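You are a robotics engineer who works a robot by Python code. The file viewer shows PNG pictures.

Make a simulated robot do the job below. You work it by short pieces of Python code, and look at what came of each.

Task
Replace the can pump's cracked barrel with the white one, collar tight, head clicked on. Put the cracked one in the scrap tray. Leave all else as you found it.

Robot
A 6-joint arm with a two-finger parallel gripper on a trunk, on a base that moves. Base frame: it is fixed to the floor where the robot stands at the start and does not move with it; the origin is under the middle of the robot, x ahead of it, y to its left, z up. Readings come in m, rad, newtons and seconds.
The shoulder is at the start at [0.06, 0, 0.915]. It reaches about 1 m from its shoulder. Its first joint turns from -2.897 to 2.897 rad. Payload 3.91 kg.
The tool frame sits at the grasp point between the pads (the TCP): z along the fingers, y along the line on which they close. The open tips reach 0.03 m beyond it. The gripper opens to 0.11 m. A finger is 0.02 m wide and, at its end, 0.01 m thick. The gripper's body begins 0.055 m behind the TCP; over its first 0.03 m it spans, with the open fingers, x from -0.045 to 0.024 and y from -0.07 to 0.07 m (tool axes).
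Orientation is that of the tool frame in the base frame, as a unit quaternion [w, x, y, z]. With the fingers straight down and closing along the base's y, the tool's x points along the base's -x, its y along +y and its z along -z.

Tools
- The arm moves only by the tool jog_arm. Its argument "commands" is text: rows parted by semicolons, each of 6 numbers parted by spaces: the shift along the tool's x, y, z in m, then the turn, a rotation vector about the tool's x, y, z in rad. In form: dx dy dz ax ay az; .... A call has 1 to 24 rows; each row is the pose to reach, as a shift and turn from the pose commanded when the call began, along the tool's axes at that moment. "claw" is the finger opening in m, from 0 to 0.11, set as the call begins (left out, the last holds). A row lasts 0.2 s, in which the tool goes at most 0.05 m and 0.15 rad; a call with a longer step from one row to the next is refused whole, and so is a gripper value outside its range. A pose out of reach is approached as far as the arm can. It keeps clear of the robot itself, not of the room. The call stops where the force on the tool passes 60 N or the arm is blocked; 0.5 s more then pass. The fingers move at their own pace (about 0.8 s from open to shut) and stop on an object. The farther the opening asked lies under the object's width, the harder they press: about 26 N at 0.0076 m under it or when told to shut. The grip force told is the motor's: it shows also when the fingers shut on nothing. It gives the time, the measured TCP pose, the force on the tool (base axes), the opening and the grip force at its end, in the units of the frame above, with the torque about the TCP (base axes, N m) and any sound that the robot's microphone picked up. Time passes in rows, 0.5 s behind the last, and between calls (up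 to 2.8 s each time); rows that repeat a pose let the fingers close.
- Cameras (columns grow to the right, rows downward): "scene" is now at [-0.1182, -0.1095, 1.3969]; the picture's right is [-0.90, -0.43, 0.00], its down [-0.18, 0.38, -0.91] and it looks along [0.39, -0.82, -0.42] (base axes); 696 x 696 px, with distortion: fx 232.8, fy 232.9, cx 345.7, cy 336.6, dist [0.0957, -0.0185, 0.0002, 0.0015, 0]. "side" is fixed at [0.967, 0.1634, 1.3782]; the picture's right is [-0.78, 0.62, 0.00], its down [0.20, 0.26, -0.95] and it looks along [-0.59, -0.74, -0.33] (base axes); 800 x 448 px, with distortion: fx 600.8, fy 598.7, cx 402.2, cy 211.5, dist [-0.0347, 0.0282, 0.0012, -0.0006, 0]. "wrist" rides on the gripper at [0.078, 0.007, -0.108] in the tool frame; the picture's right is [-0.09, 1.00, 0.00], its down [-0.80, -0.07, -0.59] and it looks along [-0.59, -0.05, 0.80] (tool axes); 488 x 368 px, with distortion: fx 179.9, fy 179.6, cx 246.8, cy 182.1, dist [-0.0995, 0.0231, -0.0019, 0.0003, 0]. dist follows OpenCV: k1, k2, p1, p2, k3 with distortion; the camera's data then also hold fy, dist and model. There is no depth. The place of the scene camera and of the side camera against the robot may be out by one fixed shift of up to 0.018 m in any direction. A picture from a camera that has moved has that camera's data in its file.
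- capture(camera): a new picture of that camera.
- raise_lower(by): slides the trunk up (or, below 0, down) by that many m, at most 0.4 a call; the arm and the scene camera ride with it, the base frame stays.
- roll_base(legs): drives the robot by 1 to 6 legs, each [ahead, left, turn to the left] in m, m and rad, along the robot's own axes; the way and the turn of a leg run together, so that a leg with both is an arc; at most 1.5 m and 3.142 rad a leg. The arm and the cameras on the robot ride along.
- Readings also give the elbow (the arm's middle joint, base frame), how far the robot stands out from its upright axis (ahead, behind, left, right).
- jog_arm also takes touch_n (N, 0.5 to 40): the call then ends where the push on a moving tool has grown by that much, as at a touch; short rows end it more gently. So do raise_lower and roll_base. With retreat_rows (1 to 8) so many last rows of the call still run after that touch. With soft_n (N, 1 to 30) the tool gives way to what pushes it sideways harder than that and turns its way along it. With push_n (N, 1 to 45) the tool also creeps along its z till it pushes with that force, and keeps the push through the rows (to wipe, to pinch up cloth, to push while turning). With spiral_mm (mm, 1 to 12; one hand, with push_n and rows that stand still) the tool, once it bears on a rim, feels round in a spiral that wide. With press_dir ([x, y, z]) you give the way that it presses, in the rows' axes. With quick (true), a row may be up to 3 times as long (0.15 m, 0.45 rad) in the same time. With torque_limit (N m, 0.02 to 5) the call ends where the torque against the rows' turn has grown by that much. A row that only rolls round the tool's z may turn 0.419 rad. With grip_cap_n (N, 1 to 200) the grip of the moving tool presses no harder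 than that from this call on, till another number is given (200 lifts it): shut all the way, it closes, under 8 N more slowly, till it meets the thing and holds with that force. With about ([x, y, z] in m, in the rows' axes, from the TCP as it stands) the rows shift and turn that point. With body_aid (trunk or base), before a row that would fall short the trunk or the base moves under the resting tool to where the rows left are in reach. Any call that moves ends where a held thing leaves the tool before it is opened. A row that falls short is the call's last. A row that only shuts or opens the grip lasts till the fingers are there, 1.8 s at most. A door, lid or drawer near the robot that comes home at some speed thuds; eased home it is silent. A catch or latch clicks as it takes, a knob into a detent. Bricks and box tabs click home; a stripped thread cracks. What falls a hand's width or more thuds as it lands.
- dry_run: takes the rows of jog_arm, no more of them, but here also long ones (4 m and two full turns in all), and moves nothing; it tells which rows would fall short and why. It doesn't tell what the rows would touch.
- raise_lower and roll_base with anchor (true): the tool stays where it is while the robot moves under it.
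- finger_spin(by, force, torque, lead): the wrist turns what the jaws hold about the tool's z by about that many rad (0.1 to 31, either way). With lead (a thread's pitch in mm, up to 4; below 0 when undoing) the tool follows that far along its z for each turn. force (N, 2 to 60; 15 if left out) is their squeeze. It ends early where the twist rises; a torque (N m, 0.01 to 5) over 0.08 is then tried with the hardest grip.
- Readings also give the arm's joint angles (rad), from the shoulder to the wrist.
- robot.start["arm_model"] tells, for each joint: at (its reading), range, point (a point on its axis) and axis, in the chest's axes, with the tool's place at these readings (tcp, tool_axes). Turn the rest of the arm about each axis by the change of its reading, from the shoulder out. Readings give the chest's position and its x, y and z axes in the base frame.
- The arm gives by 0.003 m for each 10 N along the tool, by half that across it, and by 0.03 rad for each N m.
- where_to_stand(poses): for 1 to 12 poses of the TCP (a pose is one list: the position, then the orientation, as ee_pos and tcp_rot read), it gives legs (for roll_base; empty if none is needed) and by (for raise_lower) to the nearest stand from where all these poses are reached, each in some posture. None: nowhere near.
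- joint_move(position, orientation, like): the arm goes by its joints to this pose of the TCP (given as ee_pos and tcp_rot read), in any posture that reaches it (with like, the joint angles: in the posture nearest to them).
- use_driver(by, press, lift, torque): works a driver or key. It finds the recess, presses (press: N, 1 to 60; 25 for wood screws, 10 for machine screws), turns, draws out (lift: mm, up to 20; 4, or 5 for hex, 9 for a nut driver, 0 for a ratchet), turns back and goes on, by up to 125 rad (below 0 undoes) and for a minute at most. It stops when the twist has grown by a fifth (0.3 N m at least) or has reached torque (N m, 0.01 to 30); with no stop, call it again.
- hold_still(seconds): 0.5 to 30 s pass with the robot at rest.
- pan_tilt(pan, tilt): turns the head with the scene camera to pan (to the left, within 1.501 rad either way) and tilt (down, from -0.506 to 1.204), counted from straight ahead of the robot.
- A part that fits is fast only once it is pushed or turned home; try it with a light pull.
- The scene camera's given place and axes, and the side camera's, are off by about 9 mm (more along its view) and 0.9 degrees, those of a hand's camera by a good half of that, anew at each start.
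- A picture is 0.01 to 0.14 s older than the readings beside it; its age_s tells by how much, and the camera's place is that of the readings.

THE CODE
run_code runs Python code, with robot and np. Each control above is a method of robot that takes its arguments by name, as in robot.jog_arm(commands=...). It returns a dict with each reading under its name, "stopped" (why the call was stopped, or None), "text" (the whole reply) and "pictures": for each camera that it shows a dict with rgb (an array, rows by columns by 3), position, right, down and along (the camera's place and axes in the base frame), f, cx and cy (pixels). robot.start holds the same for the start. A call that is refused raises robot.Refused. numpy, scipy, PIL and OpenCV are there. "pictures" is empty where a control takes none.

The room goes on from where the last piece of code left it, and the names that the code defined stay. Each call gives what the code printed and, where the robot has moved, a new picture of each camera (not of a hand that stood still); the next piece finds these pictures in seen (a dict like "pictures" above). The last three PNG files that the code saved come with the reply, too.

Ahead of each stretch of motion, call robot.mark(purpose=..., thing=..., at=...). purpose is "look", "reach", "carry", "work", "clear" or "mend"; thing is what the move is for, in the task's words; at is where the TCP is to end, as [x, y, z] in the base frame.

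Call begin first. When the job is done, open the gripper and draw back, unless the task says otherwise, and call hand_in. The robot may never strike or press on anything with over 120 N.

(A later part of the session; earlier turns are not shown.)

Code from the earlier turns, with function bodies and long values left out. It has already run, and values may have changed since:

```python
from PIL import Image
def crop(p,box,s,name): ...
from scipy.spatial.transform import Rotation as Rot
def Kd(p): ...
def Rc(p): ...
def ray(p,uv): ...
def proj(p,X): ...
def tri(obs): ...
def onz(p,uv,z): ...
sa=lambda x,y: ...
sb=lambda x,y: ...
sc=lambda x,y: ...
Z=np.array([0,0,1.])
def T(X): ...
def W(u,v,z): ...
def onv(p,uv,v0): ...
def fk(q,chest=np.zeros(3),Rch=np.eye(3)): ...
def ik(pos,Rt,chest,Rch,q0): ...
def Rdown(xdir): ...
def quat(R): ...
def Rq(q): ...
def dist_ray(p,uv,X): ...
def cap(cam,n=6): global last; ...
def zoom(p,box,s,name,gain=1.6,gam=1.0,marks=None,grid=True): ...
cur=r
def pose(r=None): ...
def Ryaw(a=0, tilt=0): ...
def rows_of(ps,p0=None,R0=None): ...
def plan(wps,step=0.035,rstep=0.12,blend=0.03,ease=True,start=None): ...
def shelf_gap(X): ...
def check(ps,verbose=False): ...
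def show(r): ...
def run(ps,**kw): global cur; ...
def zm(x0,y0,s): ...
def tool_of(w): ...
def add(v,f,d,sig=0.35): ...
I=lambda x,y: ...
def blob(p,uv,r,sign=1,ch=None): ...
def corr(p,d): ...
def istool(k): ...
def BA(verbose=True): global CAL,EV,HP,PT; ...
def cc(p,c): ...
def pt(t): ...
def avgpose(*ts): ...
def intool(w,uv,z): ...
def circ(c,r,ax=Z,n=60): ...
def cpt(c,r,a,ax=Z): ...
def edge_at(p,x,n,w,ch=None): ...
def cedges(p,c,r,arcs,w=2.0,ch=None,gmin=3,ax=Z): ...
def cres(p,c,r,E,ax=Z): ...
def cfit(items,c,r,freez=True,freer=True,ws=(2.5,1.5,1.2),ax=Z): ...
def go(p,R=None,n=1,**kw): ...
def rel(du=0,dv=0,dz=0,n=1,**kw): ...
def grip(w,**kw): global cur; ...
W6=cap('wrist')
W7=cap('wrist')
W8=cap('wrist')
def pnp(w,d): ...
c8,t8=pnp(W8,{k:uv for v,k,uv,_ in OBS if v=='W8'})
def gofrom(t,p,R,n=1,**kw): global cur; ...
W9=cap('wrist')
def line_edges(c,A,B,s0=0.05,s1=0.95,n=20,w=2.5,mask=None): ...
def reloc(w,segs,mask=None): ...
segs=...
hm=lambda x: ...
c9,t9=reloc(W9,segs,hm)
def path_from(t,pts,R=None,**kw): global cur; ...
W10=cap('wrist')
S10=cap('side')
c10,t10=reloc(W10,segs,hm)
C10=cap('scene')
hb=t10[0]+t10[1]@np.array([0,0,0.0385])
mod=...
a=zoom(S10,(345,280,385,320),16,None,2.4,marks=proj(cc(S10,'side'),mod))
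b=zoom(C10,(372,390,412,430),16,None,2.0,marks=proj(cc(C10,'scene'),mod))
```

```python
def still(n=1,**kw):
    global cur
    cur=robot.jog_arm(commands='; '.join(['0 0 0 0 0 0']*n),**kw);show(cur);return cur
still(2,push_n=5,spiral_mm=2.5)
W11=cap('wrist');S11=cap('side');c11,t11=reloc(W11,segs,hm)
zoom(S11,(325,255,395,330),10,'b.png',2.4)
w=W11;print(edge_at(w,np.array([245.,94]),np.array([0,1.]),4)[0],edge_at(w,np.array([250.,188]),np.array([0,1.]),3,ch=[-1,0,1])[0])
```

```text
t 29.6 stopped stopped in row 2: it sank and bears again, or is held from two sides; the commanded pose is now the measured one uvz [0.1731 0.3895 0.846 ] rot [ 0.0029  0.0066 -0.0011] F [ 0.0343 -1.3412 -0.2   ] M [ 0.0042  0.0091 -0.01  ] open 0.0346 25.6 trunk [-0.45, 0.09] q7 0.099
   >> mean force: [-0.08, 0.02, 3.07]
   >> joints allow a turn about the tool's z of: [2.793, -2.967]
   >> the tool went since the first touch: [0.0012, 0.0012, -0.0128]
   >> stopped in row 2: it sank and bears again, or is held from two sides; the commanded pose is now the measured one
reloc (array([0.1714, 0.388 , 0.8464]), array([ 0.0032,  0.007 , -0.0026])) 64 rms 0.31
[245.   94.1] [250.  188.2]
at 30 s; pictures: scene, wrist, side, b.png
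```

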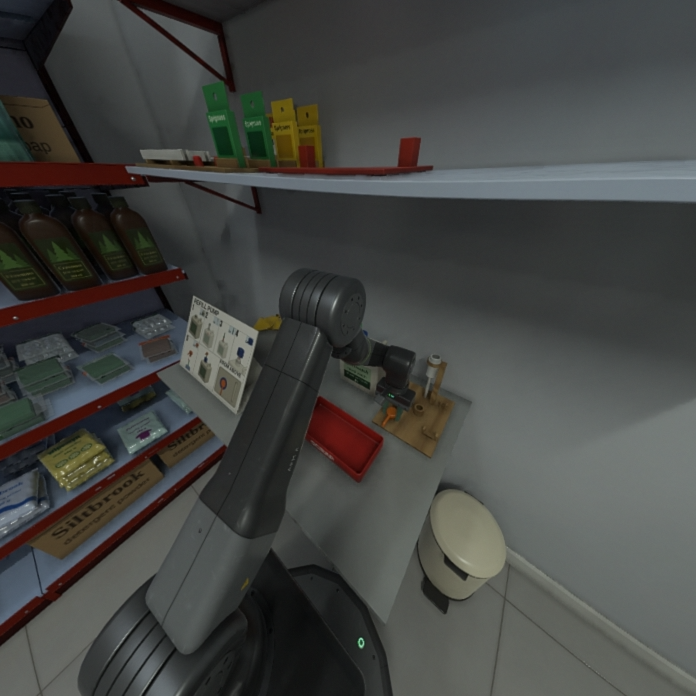

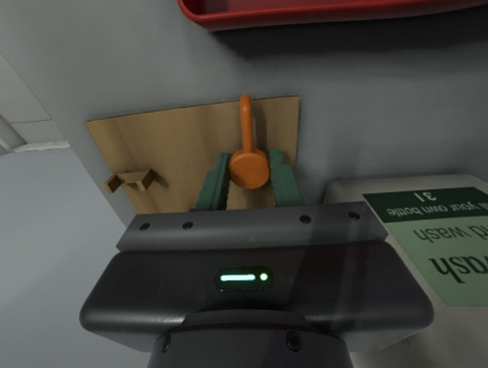

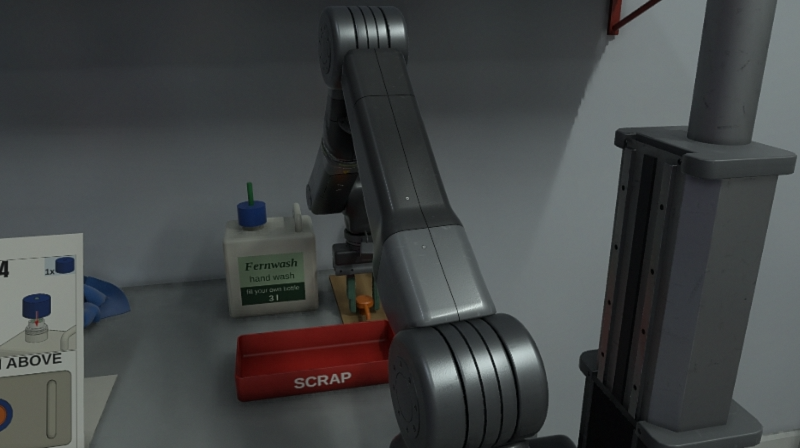

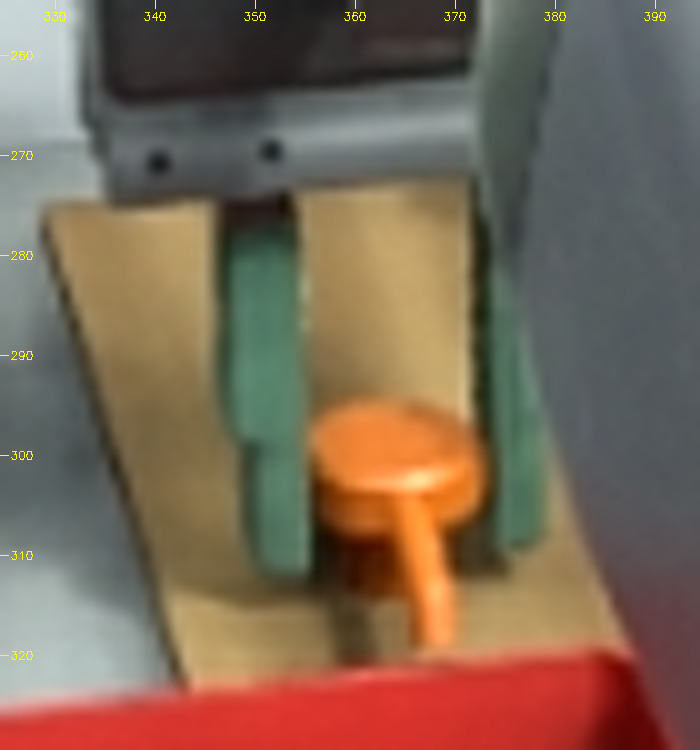

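```python
robot.mark(purpose="clear",thing="the pump head",at=list(W(0.172,0.388,0.9)))
grip(0.056)
robot.mark(purpose="reach",thing="the collar",at=list(W(0.3687,0.4903,1.014)))
p,R=pose()
ps=plan([(p+Z*0.09,Ryaw()),(W(0.25,0.385,1.03),Ryaw()),(W(0.3687,0.41,1.062),Ryaw()),(W(0.3687,0.4903,1.052),Ryaw()),(W(0.3687,0.4903,1.03),Ryaw())],step=0.04,blend=0.04);check(ps)
run(ps,claw=0.072)
W12=cap('wrist');S12=cap('side');w12=cc(W12,'wrist');print(pt(tool_of(W12)))
cc12,_=cfit([(w12,[(-60,60),(120,290)])],W(0.3687,0.4903,1.012),0.0263,False)
zoom(W12,(190,90,320,215),7,'a.png',1.6,marks=proj(w12,circ(cc12,0.0263)))
zoom(S12,(210,130,330,325),5,'b.png',2.0)
```

```text
t 30.5 stopped None uvz [0.1728 0.3898 0.8457] rot [ 0.0057  0.006  -0.0011] F [-0.3313  0.7073  0.6   ] M [0.0224 0.0006 0.04  ] open 0.0554 0.1 trunk [-0.45, 0.09] q7 0.099
   >> mean force: [-0.07, -0.01, 0.55]
   >> joints allow a turn about the tool's z of: [2.793, -2.967]
rows 13 shelf gap 0.072 ik err 0.0 q end [ 1.1762  1.0238  0.      0.5867 -0.0012  1.5299  0.3673]
t 33.6 stopped None uvz [0.3691 0.489  1.0295] rot [-0.0044 -0.0005 -0.0011] F [-0.7979 -0.2888  0.6   ] M [0.0042 0.0091 0.03  ] open 0.0715 0.2 trunk [-0.45, 0.09] q7 0.372
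   >> joints allow a turn about the tool's z of: [2.618, -3.316]
(array([0.3673, 0.4878, 1.0288]), array([-0.0041,  0.0002, -0.0027]))
circle [0.367  0.4888 1.012 ] r 0.0263 rms 0.19 [50]
at 34 s; pictures: scene, wrist, side, a.png, b.png
```

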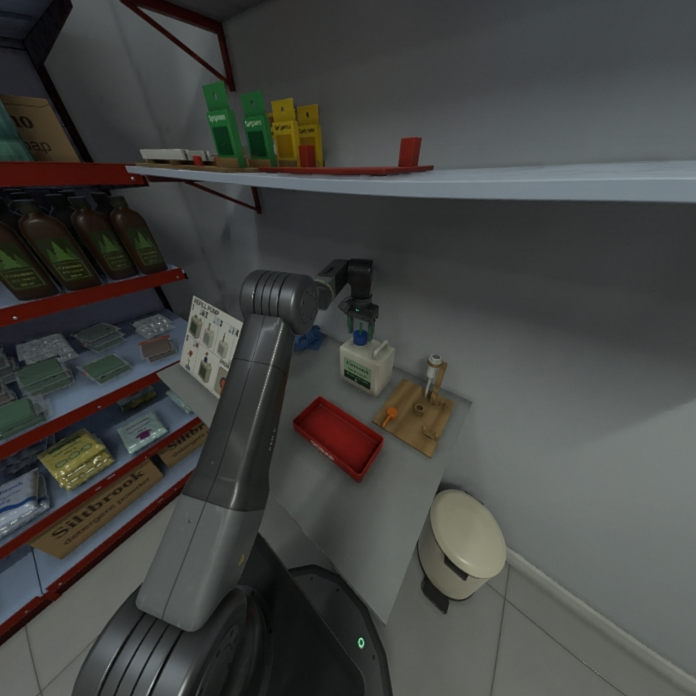

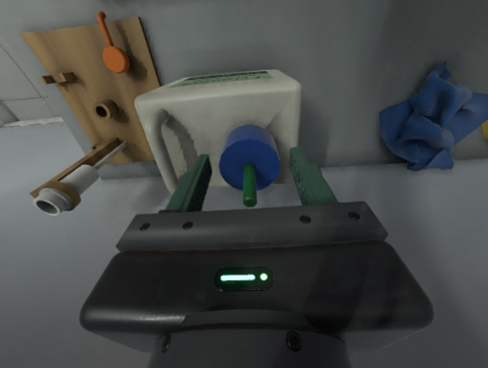

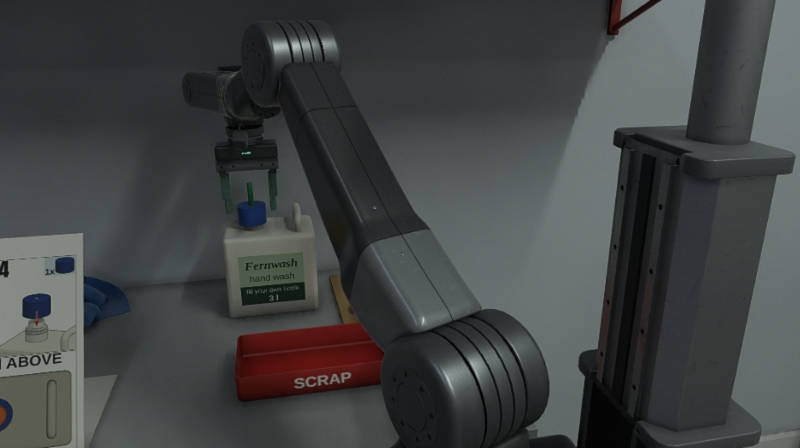

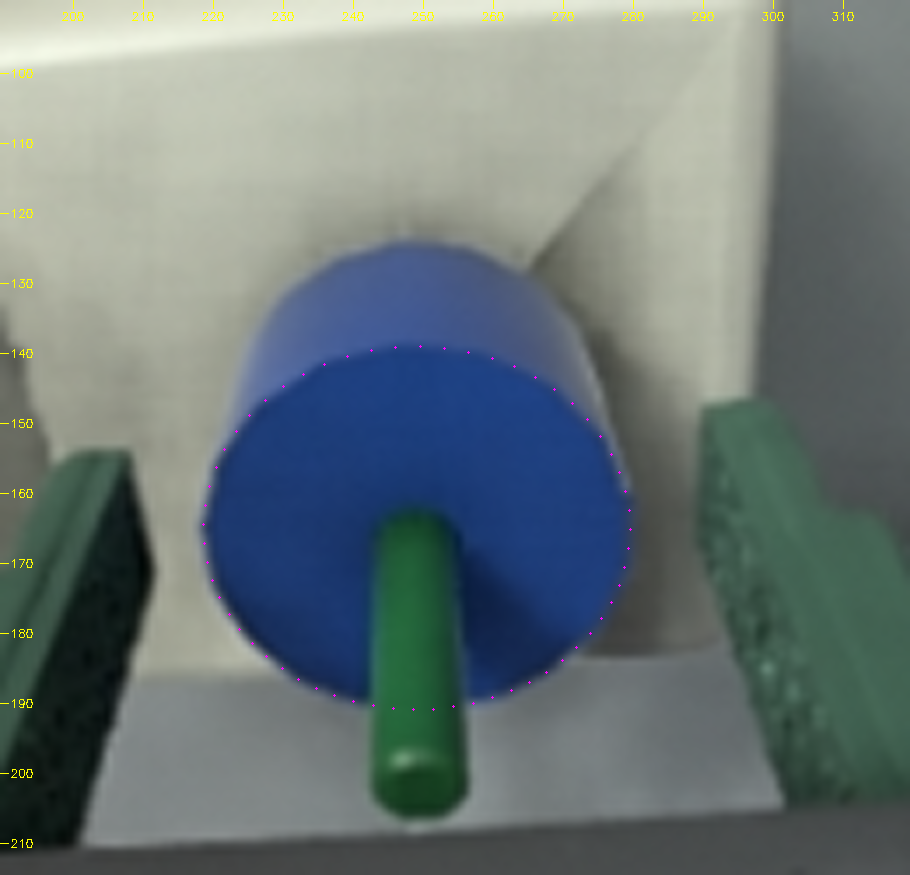

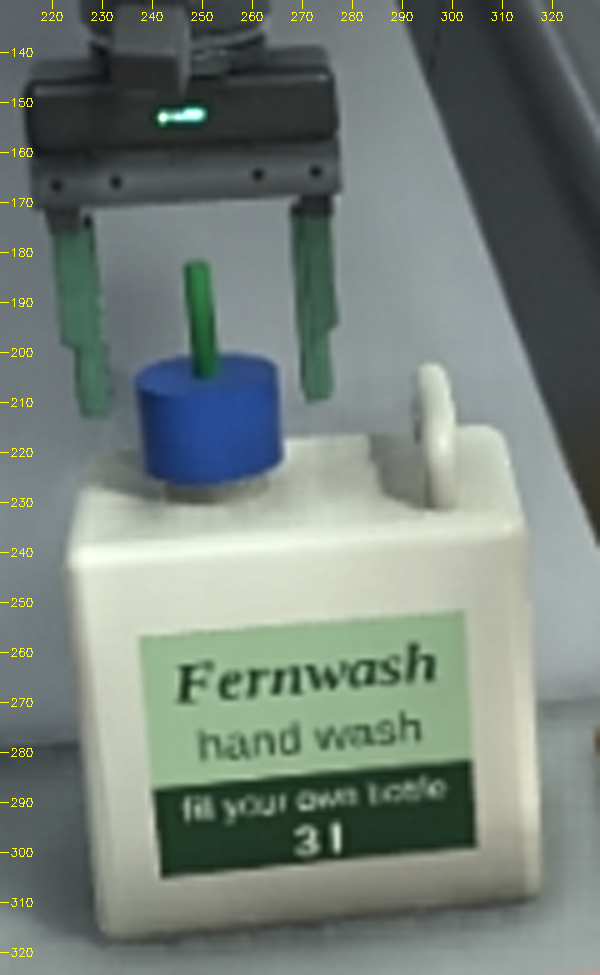

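```python
t=tool_of(W12);tg_=cc12.copy();tg_[2]=1.0145
gofrom(t,tg_,Ryaw(),2,claw=0.062)
W13=cap('wrist',3);w13=cc(W13,'wrist');t=tool_of(W13)
cc13,_=cfit([(w13,[(-60,50),(130,290)])],W(0.3687,0.4903,1.012),0.0263,True,False);d=t[1].T@(cc13-t[0]);print('collar in tool',d)
if np.hypot(d[0],d[1])<0.002:
    grip(0.0)
    robot.mark(purpose="work",thing="the collar",at=list(W(0.3687,0.4903,1.016)))
    def turn(a,lead=0.003,step=0.3,**kw):
        global cur
        n=int(np.ceil(abs(a)/step));p,R=pose()
        ps=[(p-Z*lead*a*k/n/(2*np.pi),Rot.from_rotvec(-Z*a*k/n).as_matrix()@R) for k in range(1,n+1)]
        return run(ps,**kw)
    turn(-0.3,step=0.1,torque_limit=1.2)
    S13=cap('side',3);W13b=cap('wrist',3)
    zoom(S13,(210,130,330,325),5,'b.png',2.0)
```

```text
t 34.6 stopped None uvz [0.3697 0.4901 1.0177] rot [-0.0028  0.0006 -0.0011] F [-0.4414 -0.235   0.7   ] M [0.0085 0.0181 0.03  ] open 0.0614 0.1 trunk [-0.45, 0.09] q7 0.372
   >> joints allow a turn about the tool's z of: [2.618, -3.316]
circle [0.3683 0.4896 1.0125] r 0.0263 rms 0.19 [41]
collar in tool [-0.0005  0.0005  0.0037]
t 35.8 stopped None uvz [0.37   0.4904 1.0177] rot [-0.0017 -0.0011  0.0061] F [ 2.631   2.0805 -0.3   ] M [ 0.017   0.0362 -0.02  ] open 0.0534 25.7 trunk [-0.45, 0.09] q7 0.363
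   >> mean force: [0.88, -1.06, 0.16]
   >> joints allow a turn about the tool's z of: [2.618, -3.316]
t 36.8 stopped None uvz [0.3696 0.4904 1.0178] rot [-0.0011  0.0017  0.3008] F [ 3.1262  1.959  -0.3   ] M [-0.0886  0.1409 -0.01  ] open 0.0534 25.8 trunk [-0.45, 0.09] q7 0.066
   >> joints allow a turn about the tool's z of: [2.793, -2.967]
at 37 s; pictures: scene, wrist, side, b.png
```

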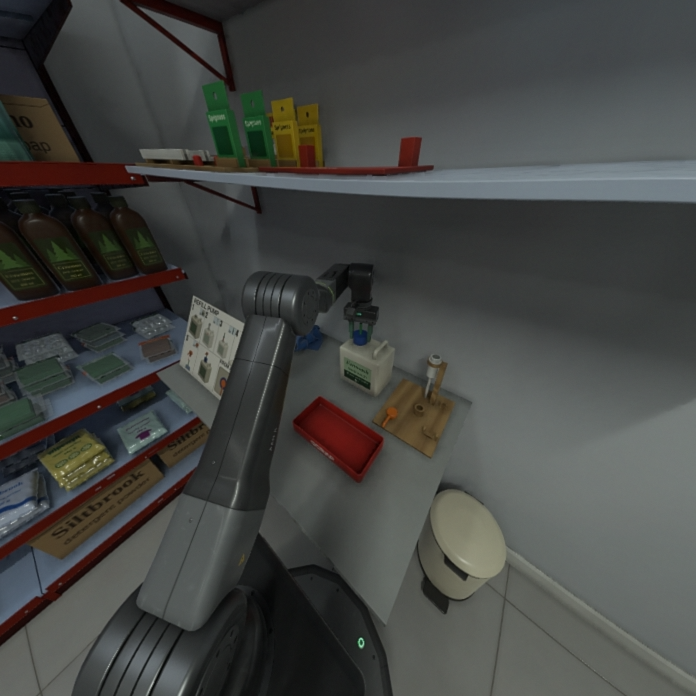

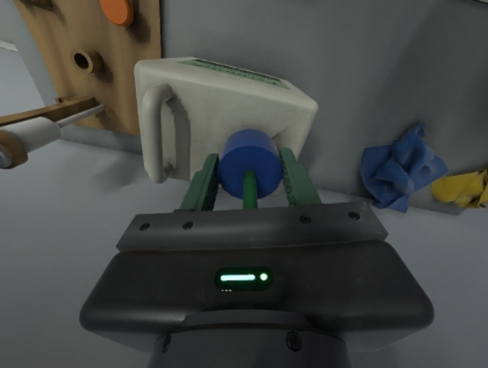

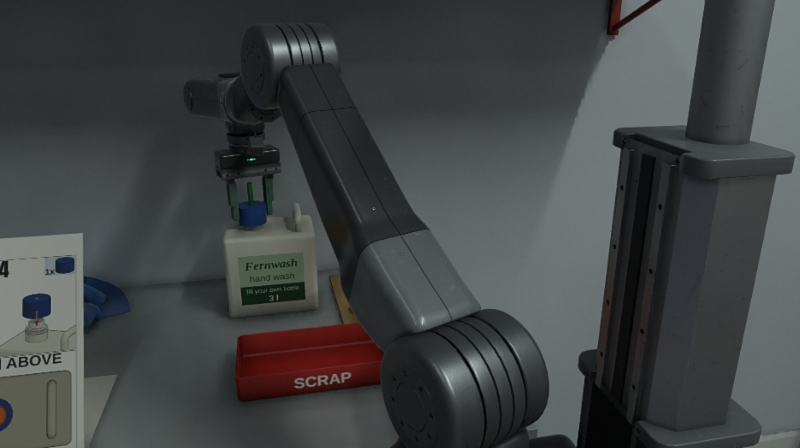

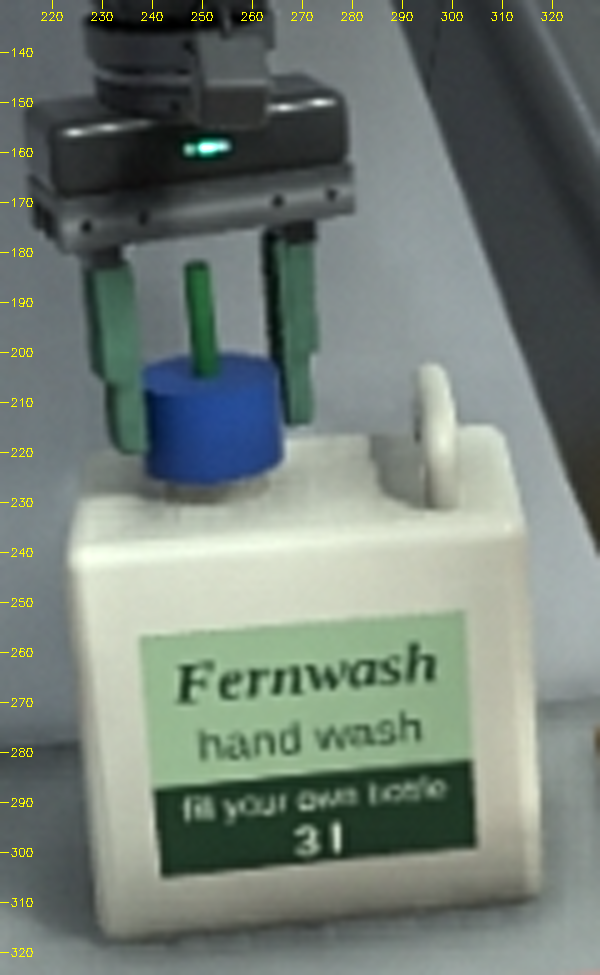

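```python
robot.mark(purpose="work",thing="the collar",at=list(W(0.3687,0.4903,1.028)))
cur=robot.finger_spin(by=-19,force=20,lead=-3);show(cur)
W14=cap('wrist');S14=cap('side');print(pt(tool_of(W14)))
zoom(S14,(210,130,330,325),5,'b.png',2.0)
zoom(W14,(190,90,320,215),7,'a.png',1.6)
```

```text
t 82.0 stopped it has come off its thread and is still held uvz [0.3702 0.4926 1.0314] rot [-0.0147 -0.007   0.472 ] F [-0.6592 -0.4642 -0.5   ] M [-0.0127 -0.0272  0.02  ] open 0.0537 18.0 trunk [-0.45, 0.09] q7 -0.099
   >> fingers rolled: -19.007
   >> strokes: 8
   >> stopped: it has come off its thread and is still held
(array([0.3683, 0.4912, 1.0305]), array([-0.0147, -0.0064,  0.4701]))
at 82 s; pictures: scene, wrist, side, b.png, a.png
```

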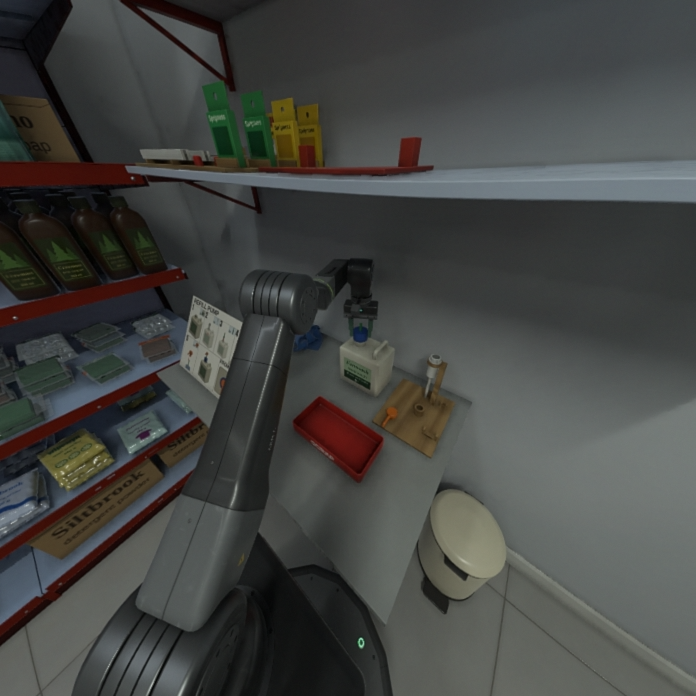

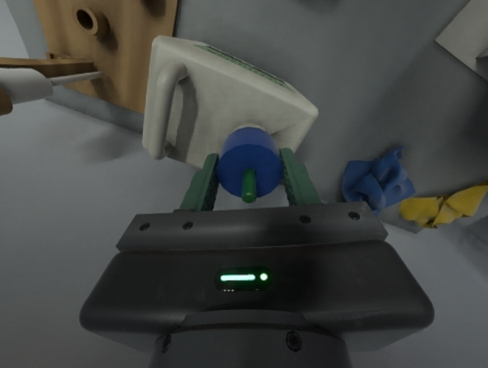

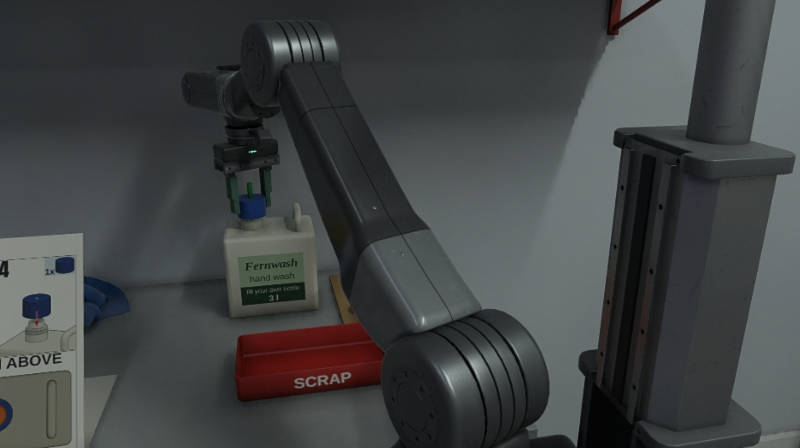

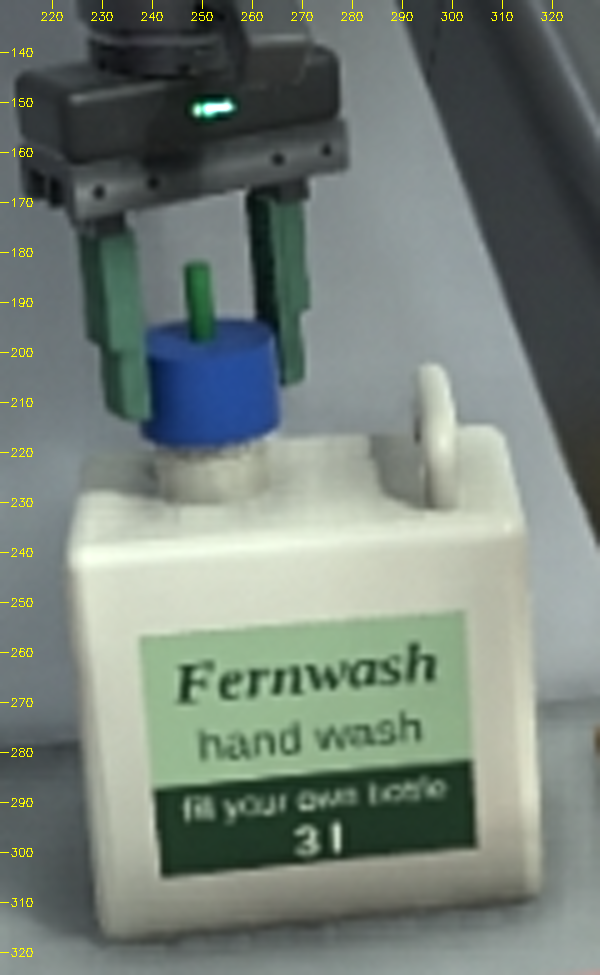

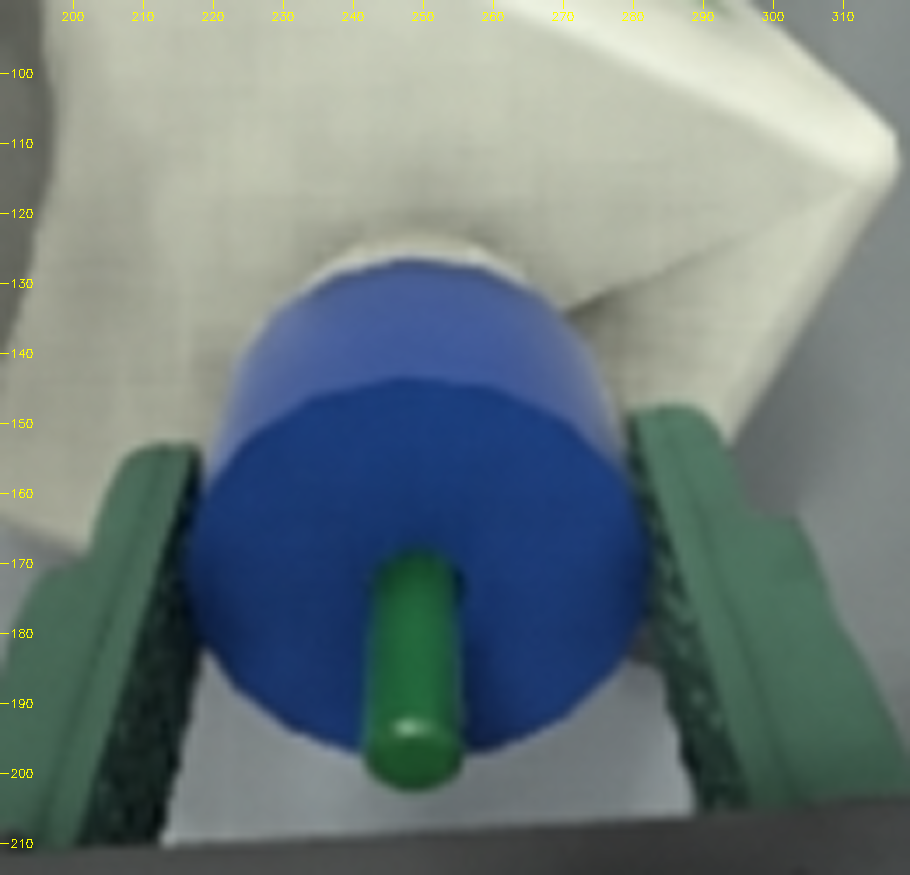

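```python
w14=cc(W14,'wrist');t14=tool_of(W14)
cc14,_=cfit([(w14,[(-70,-10),(20,60),(125,160),(190,290)])],W(0.3687,0.4903,1.027),0.0263,True,False);print('collar in tool',t14[1].T@(cc14-t14[0]))
robot.mark(purpose="carry",thing="the collar",at=list(W(0.40,0.355,0.842)))
rel(du=-0.0005,dv=-0.001,dz=0.08,n=8,touch_n=8)
W15=cap('wrist');S15=cap('side');C15=cap('scene');print(pt(tool_of(W15)))
zoom(S15,(220,135,290,240),10,'b.png',2.0)
zoom(W15,(190,70,320,215),7,'a.png',1.6)
zoom(C15,(335,295,385,355),14,'c.png',1.8)
```

```text
circle [0.3677 0.4901 1.0268] r 0.0263 rms 0.25 [37]
collar in tool [0.0013 0.     0.0037]
t 85.6 stopped None uvz [0.369  0.4903 1.1107] rot [-0.0136 -0.0087  0.472 ] F [ 0.1158  0.7188 -0.8   ] M [ 0.0091 -0.0042  0.    ] open 0.0533 25.6 trunk [-0.45, 0.09] q7 -0.101
   >> joints allow a turn about the tool's z of: [2.967, -2.793]
(array([0.3673, 0.4897, 1.1105]), array([-0.0156, -0.0079,  0.4704]))
at 86 s; pictures: scene, wrist, side, b.png, a.png, c.png
```

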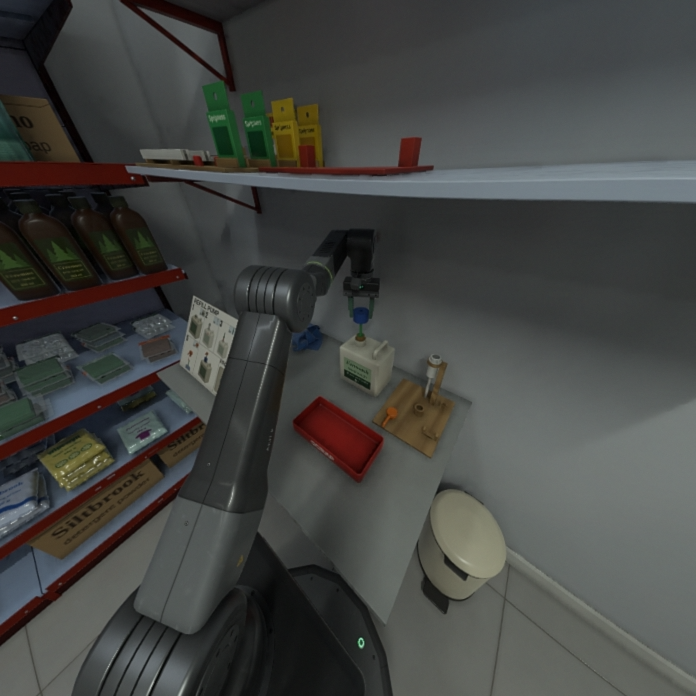

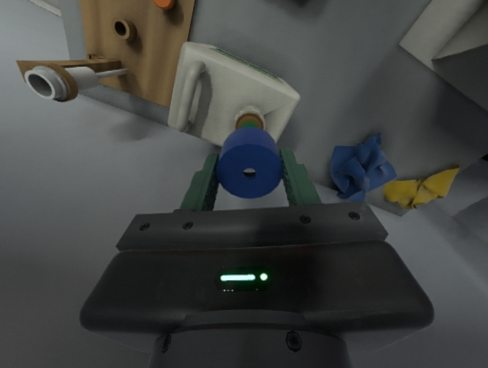

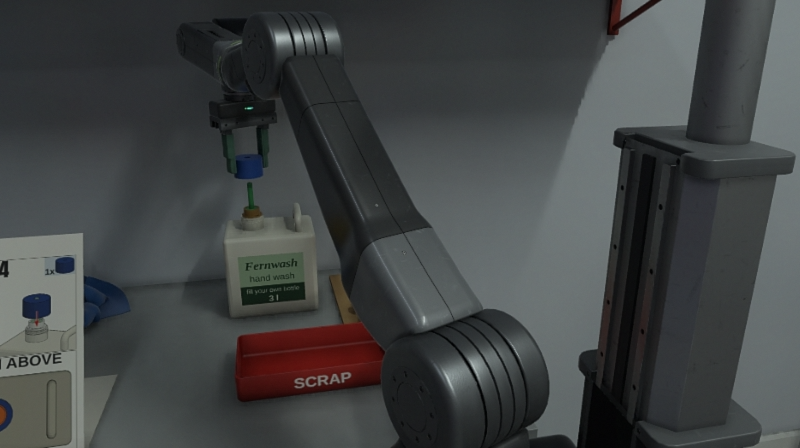

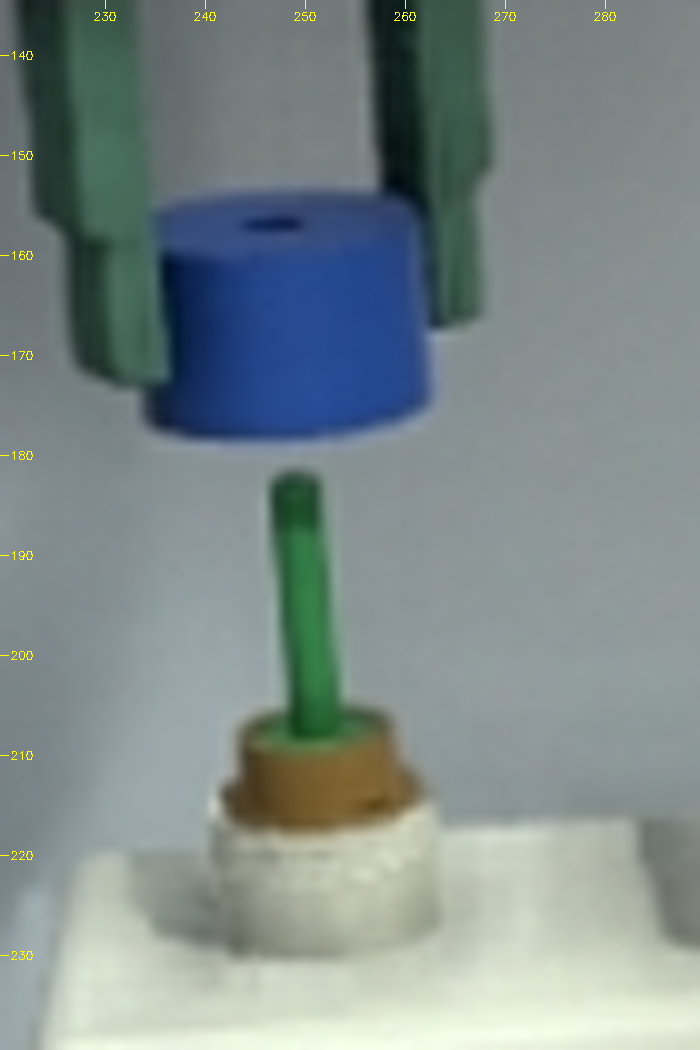

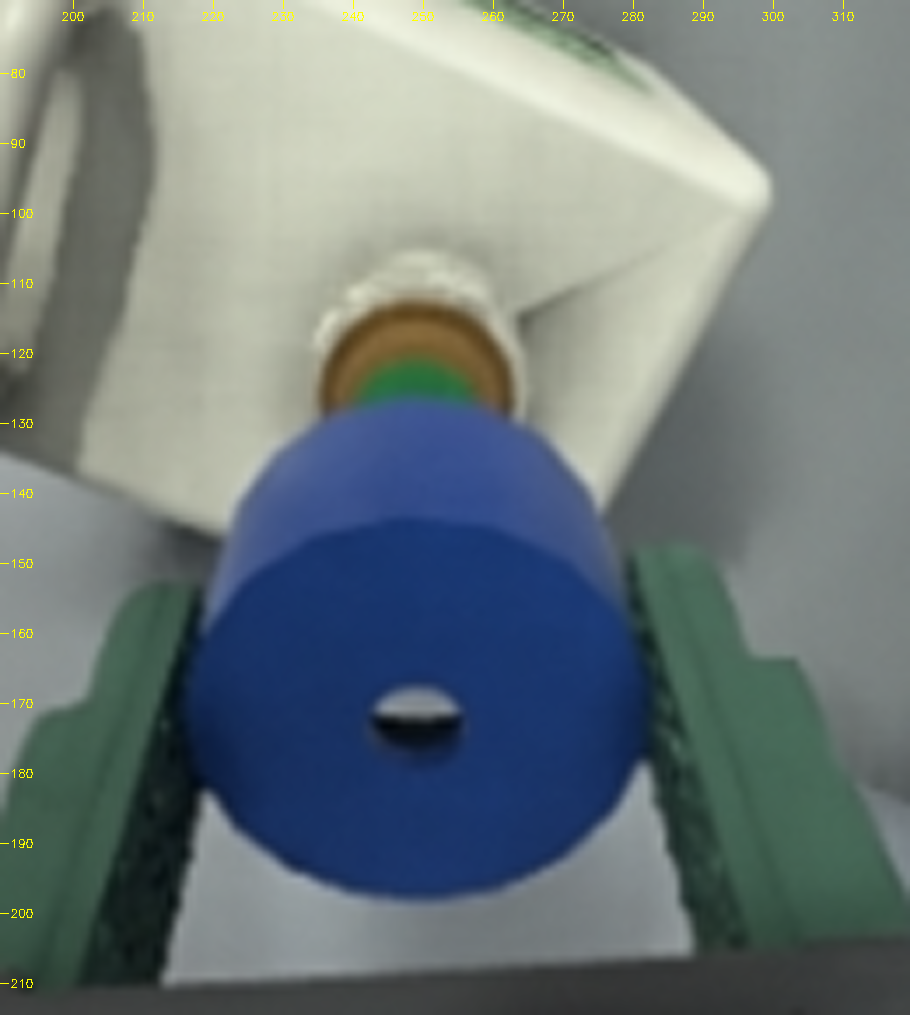

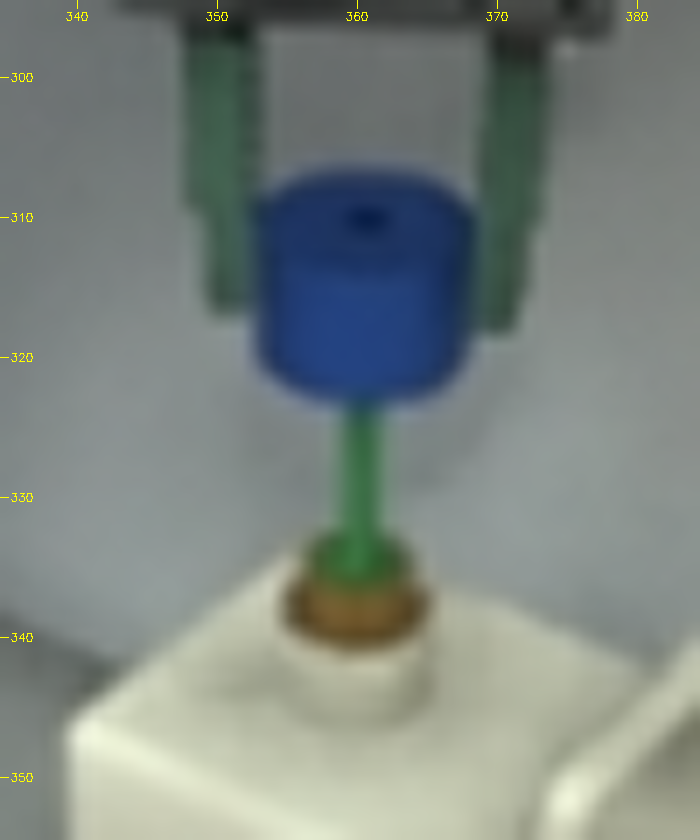

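```python
robot.mark(purpose="carry",thing="the collar",at=list(W(0.37,0.352,0.842)))
ps=plan([(W(0.37,0.352,1.105),Ryaw(0.15)),(W(0.37,0.352,1.0),Ryaw()),(W(0.37,0.352,0.856),Ryaw())],step=0.04,blend=0.06);check(ps)
run(ps)
go(W(0.37,0.352,0.835),Ryaw(),6,touch_n=3)
W16=cap('wrist',3);S16=cap('side',3);r_collar=cur;print(pt(tool_of(W16)))
zoom(S16,(200,250,310,350),8,'b.png',2.0)
```

```text
rows 11 shelf gap 0.068 ik err 0.0 q end [ 1.0871  0.9412  0.      1.3129 -0.001   0.886   0.4569]
t 89.0 stopped None uvz [0.3721 0.3545 0.857 ] rot [-0.0011  0.0017  0.0033] F [-0.5181  1.0157 -0.6   ] M [0.0357 0.0054 0.01  ] open 0.0533 25.2 trunk [-0.45, 0.09] q7 0.454
   >> joints allow a turn about the tool's z of: [2.443, -3.316]
t 90.7 stopped stopped in row 6: the force on the tool changed by as much as was asked; the commanded pose now lies on the row's line, as far along as the tool got uvz [0.3689 0.3515 0.8415] rot [-0.0011  0.0017 -0.0011] F [ 0.4047 -0.0791  1.3   ] M [-0.0181  0.0085 -0.03  ] open 0.0533 25.8 trunk [-0.45, 0.09] q7 0.461
   >> joints allow a turn about the tool's z of: [2.443, -3.316]
   >> stopped in row 6: the force on the tool changed by as much as was asked; the commanded pose now lies on the row's line, as far along as the tool got
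(array([0.3688, 0.3512, 0.8398]), array([-0.0019, -0.0008, -0.0055]))
at 91 s; pictures: scene, wrist, side, b.png
```

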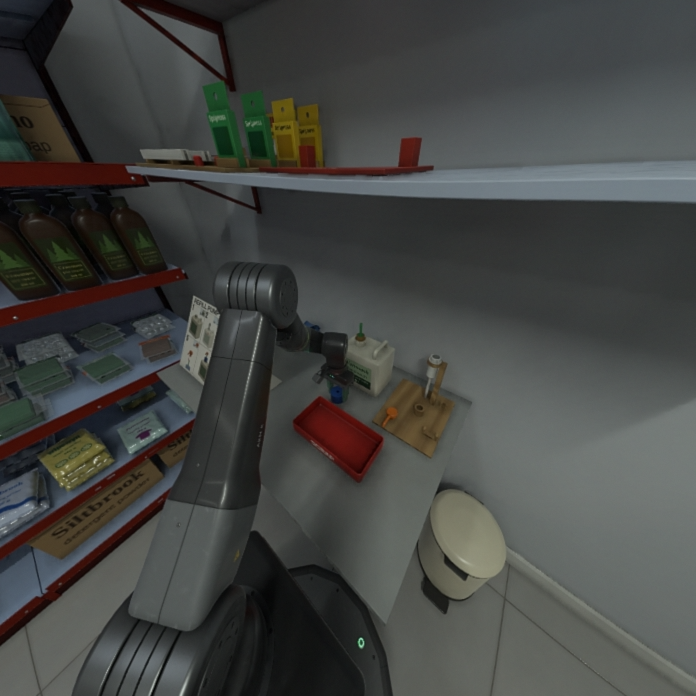

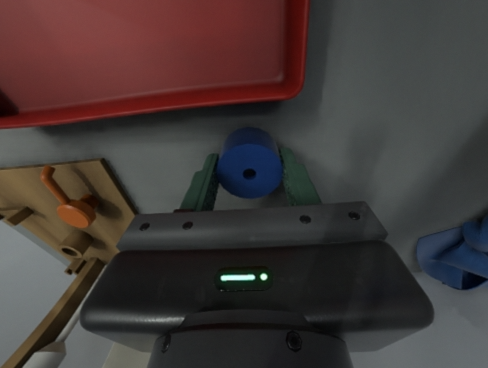

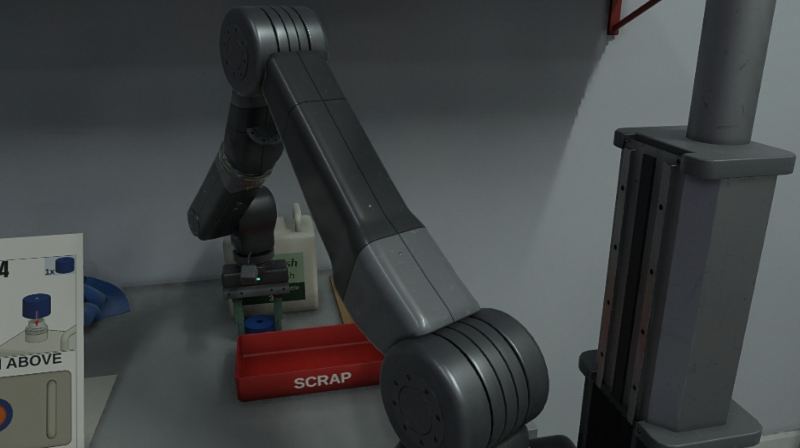

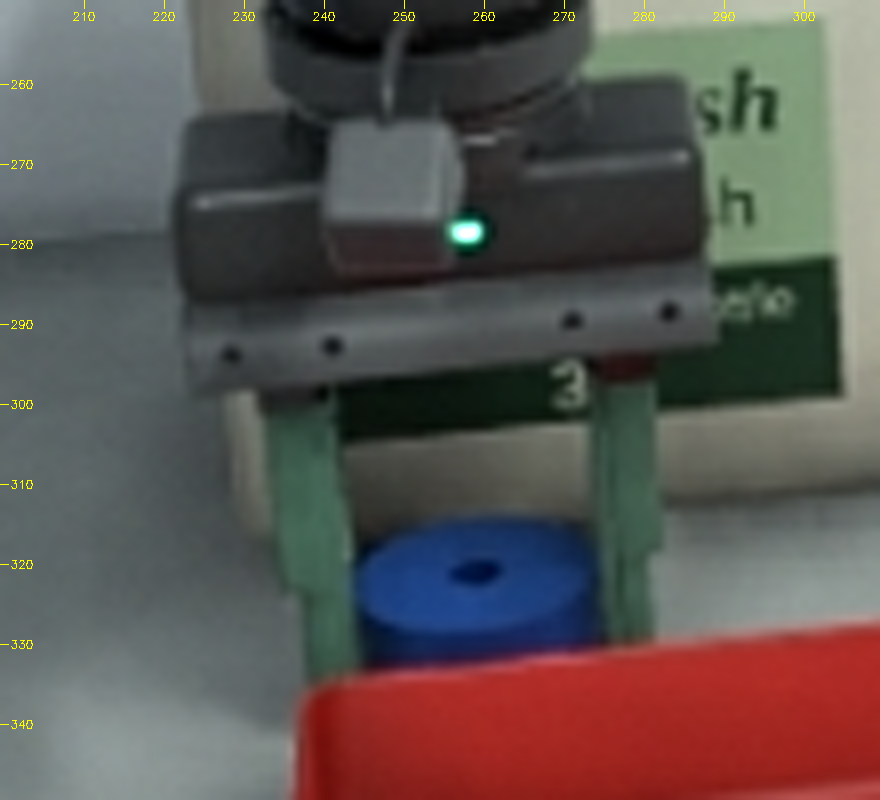

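```python
robot.mark(purpose="clear",thing="the collar",at=list(W(0.369,0.352,0.9)))
grip(0.068)
W17=cap('wrist',3);w17=cc(W17,'wrist');t17=tool_of(W17);print(pt(t17))
col_b,_=cfit([(w17,[(-70,-10),(20,160),(190,290)])],W(0.369,0.35,0.837),0.0263,True,False)
robot.mark(purpose="reach",thing="the pump's plunger",at=list(W(0.3687,0.4903,1.056)))
p,R=pose()
ps=plan([(W(0.3687,0.352,1.0),Ryaw()),(W(0.3687,0.39,1.075),Ryaw()),(W(0.3687,0.4903,1.075),Ryaw())],step=0.04,blend=0.05);check(ps)
run(ps)
W18=cap('wrist');S18=cap('side');w18=cc(W18,'wrist');t18=tool_of(W18);print(pt(t18))
zoom(W18,(205,100,295,200),10,'a.png',1.6)
zoom(S18,(220,135,290,240),8,'b.png',2.0)
```

```text
t 91.5 stopped None uvz [0.3685 0.3516 0.8417] rot [ 0.0006  0.0028 -0.0011] F [-0.1811  0.0848  1.1   ] M [ 0.0006 -0.0224 -0.01  ] open 0.0686 0.0 trunk [-0.45, 0.09] q7 0.461
   >> mean force: [-0.19, 0.09, -0.25]
   >> joints allow a turn about the tool's z of: [2.443, -3.316]
(array([0.3685, 0.3512, 0.84  ]), array([-0.0008, -0.0013, -0.0055]))
circle [0.3685 0.3497 0.8364] r 0.0263 rms 0.24 [50]
rows 10 shelf gap 0.087 ik err 0.0 q end [ 1.1733  1.0022  0.      0.5065 -0.0005  1.6316  0.3699]
t 94.0 stopped None uvz [0.3718 0.4905 1.0751] rot [ 0.0028 -0.0006 -0.0039] F [-0.1582 -0.8093 -0.5   ] M [0.0266 0.0096 0.02  ] open 0.0686 0.1 trunk [-0.45, 0.09] q7 0.374
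   >> joints allow a turn about the tool's z of: [2.618, -3.316]
(array([0.37  , 0.4894, 1.076 ]), array([-0.0007, -0.0008, -0.0049]))
at 94 s; pictures: scene, wrist, side, a.png, b.png
```

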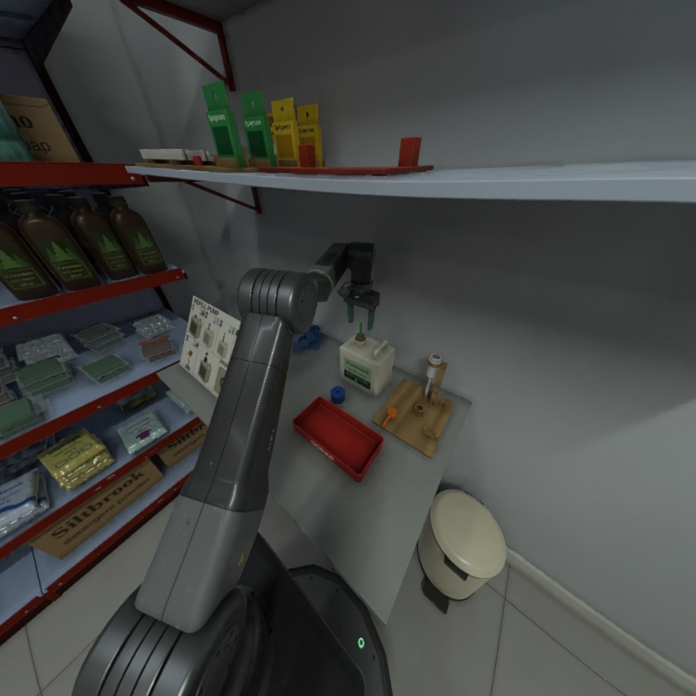

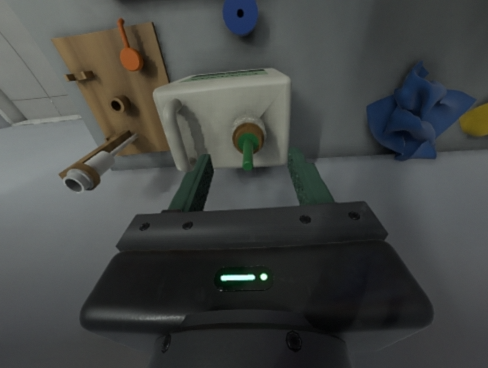

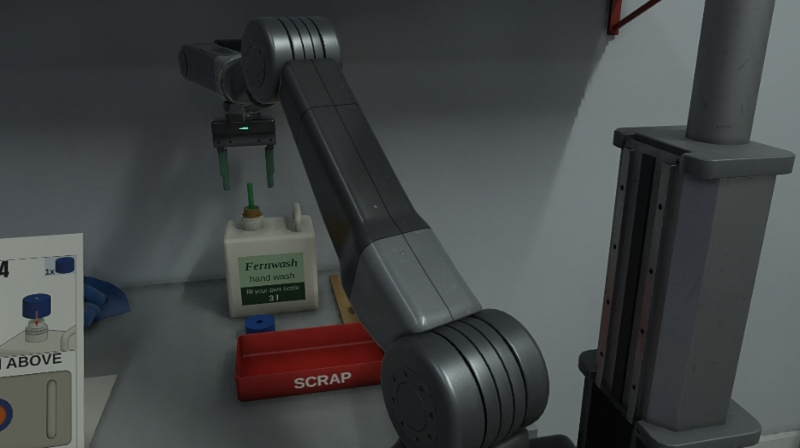

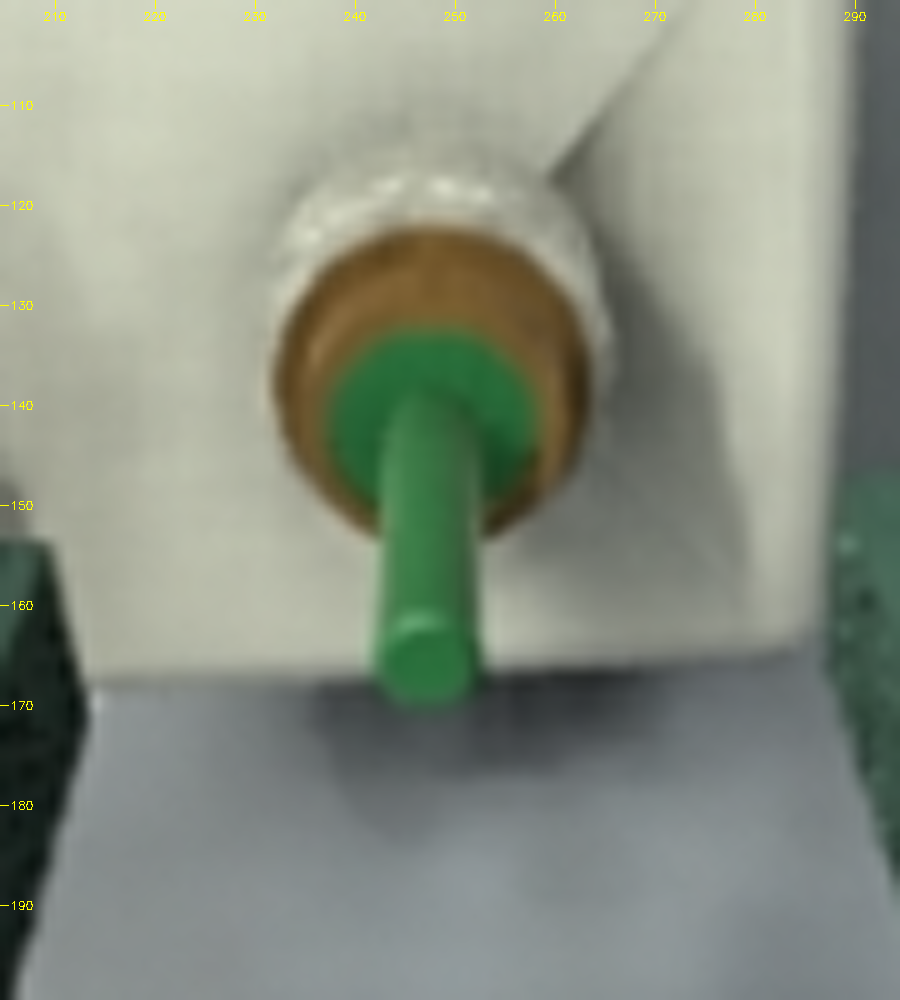

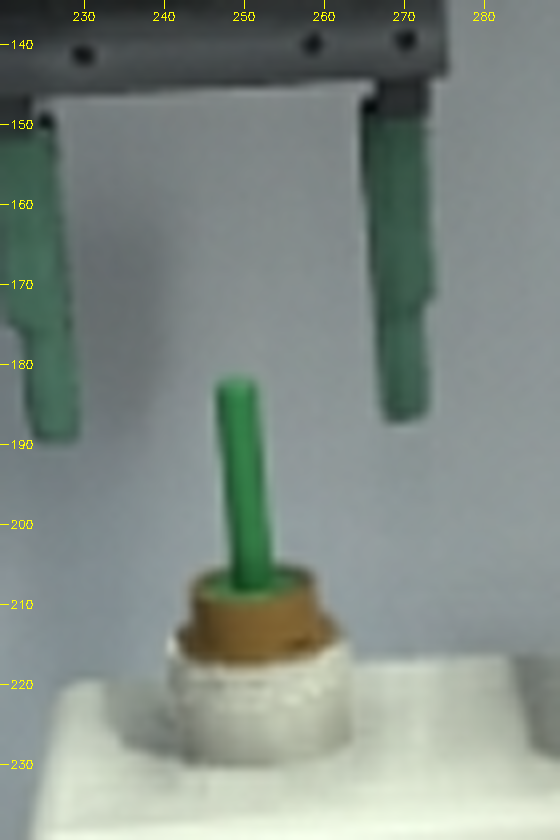

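```python
s18=cc(S18,'side')
def zat(c,uv,u,v):
    o,d=ray(c,uv);P0=W(u,v,0);t=((P0-o)[:2]@d[:2])/(d[:2]@d[:2]);return T(o+t*d)
for n,uv in {'stem top':(249,182.5),'barrel top':(251,207.4),'flange top':(251.5,213.5),'neck top':(251.6,215),'neck bot':(252.3,226.3)}.items(): print(n,zat(s18,uv,0.3687,0.49))
pis,pr=cfit([(w18,[(-230,50)])],W(0.3687,0.49,1.005),0.012,False)
fl,fr=cfit([(w18,[(-190,10)])],W(0.3687,0.49,0.990),0.0185,False)
st,sr=cfit([(w18,[(0,180)])],W(0.3687,0.49,1.056),0.005,False)
for x in (fl,pis,st): print(t18[1].T@(x-t18[0]))
tg_=(pis+st)/2;tg_[2]=1.055
gofrom(t18,tg_,Ryaw(),2,claw=0.024)
W19=cap('wrist',3);w19=cc(W19,'wrist');t19=tool_of(W19)
pis,pr=cfit([(w19,[(-200,20)])],W(0.3687,0.49,1.005),0.012,False);d=t19[1].T@(pis-t19[0]);print(d)
if abs(d[0])<0.003 and abs(d[1])<0.0015: grip(0.0)
W20=cap('wrist');r20=cur;zoom(W20,(205,100,295,200),10,'a.png',1.6)
```

```text
stem top [0.3686 0.49   1.0555]
barrel top [0.3686 0.49   1.006 ]
flange top [0.3686 0.49   0.9936]
neck top [0.3687 0.49   0.9906]
neck bot [0.3691 0.49   0.9675]
circle [0.3681 0.4918 1.005 ] r 0.0119 rms 0.24 [37]
circle [0.368  0.4919 0.99  ] r 0.0188 rms 0.13 [34]
circle [0.368  0.4899 1.056 ] r 0.0048 rms 0.31 [30]
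[-0.0024 -0.0019  0.086 ]
[-0.0023 -0.0018  0.071 ]
[-0.0004 -0.002   0.02  ]
t 94.9 stopped None uvz [0.3659 0.4919 1.0545] rot [ 0.0055 -0.0012  0.005 ] F [-0.133  -0.0481 -0.4   ] M [-0.0085 -0.0181  0.01  ] open 0.0241 0.0 trunk [-0.45, 0.09] q7 0.36
   >> joints allow a turn about the tool's z of: [2.618, -3.316]
circle [0.3672 0.4907 1.005 ] r 0.0115 rms 0.18 [37]
[-0.0007  0.0019  0.0484]
at 95 s; pictures: scene, wrist, side, a.png
```

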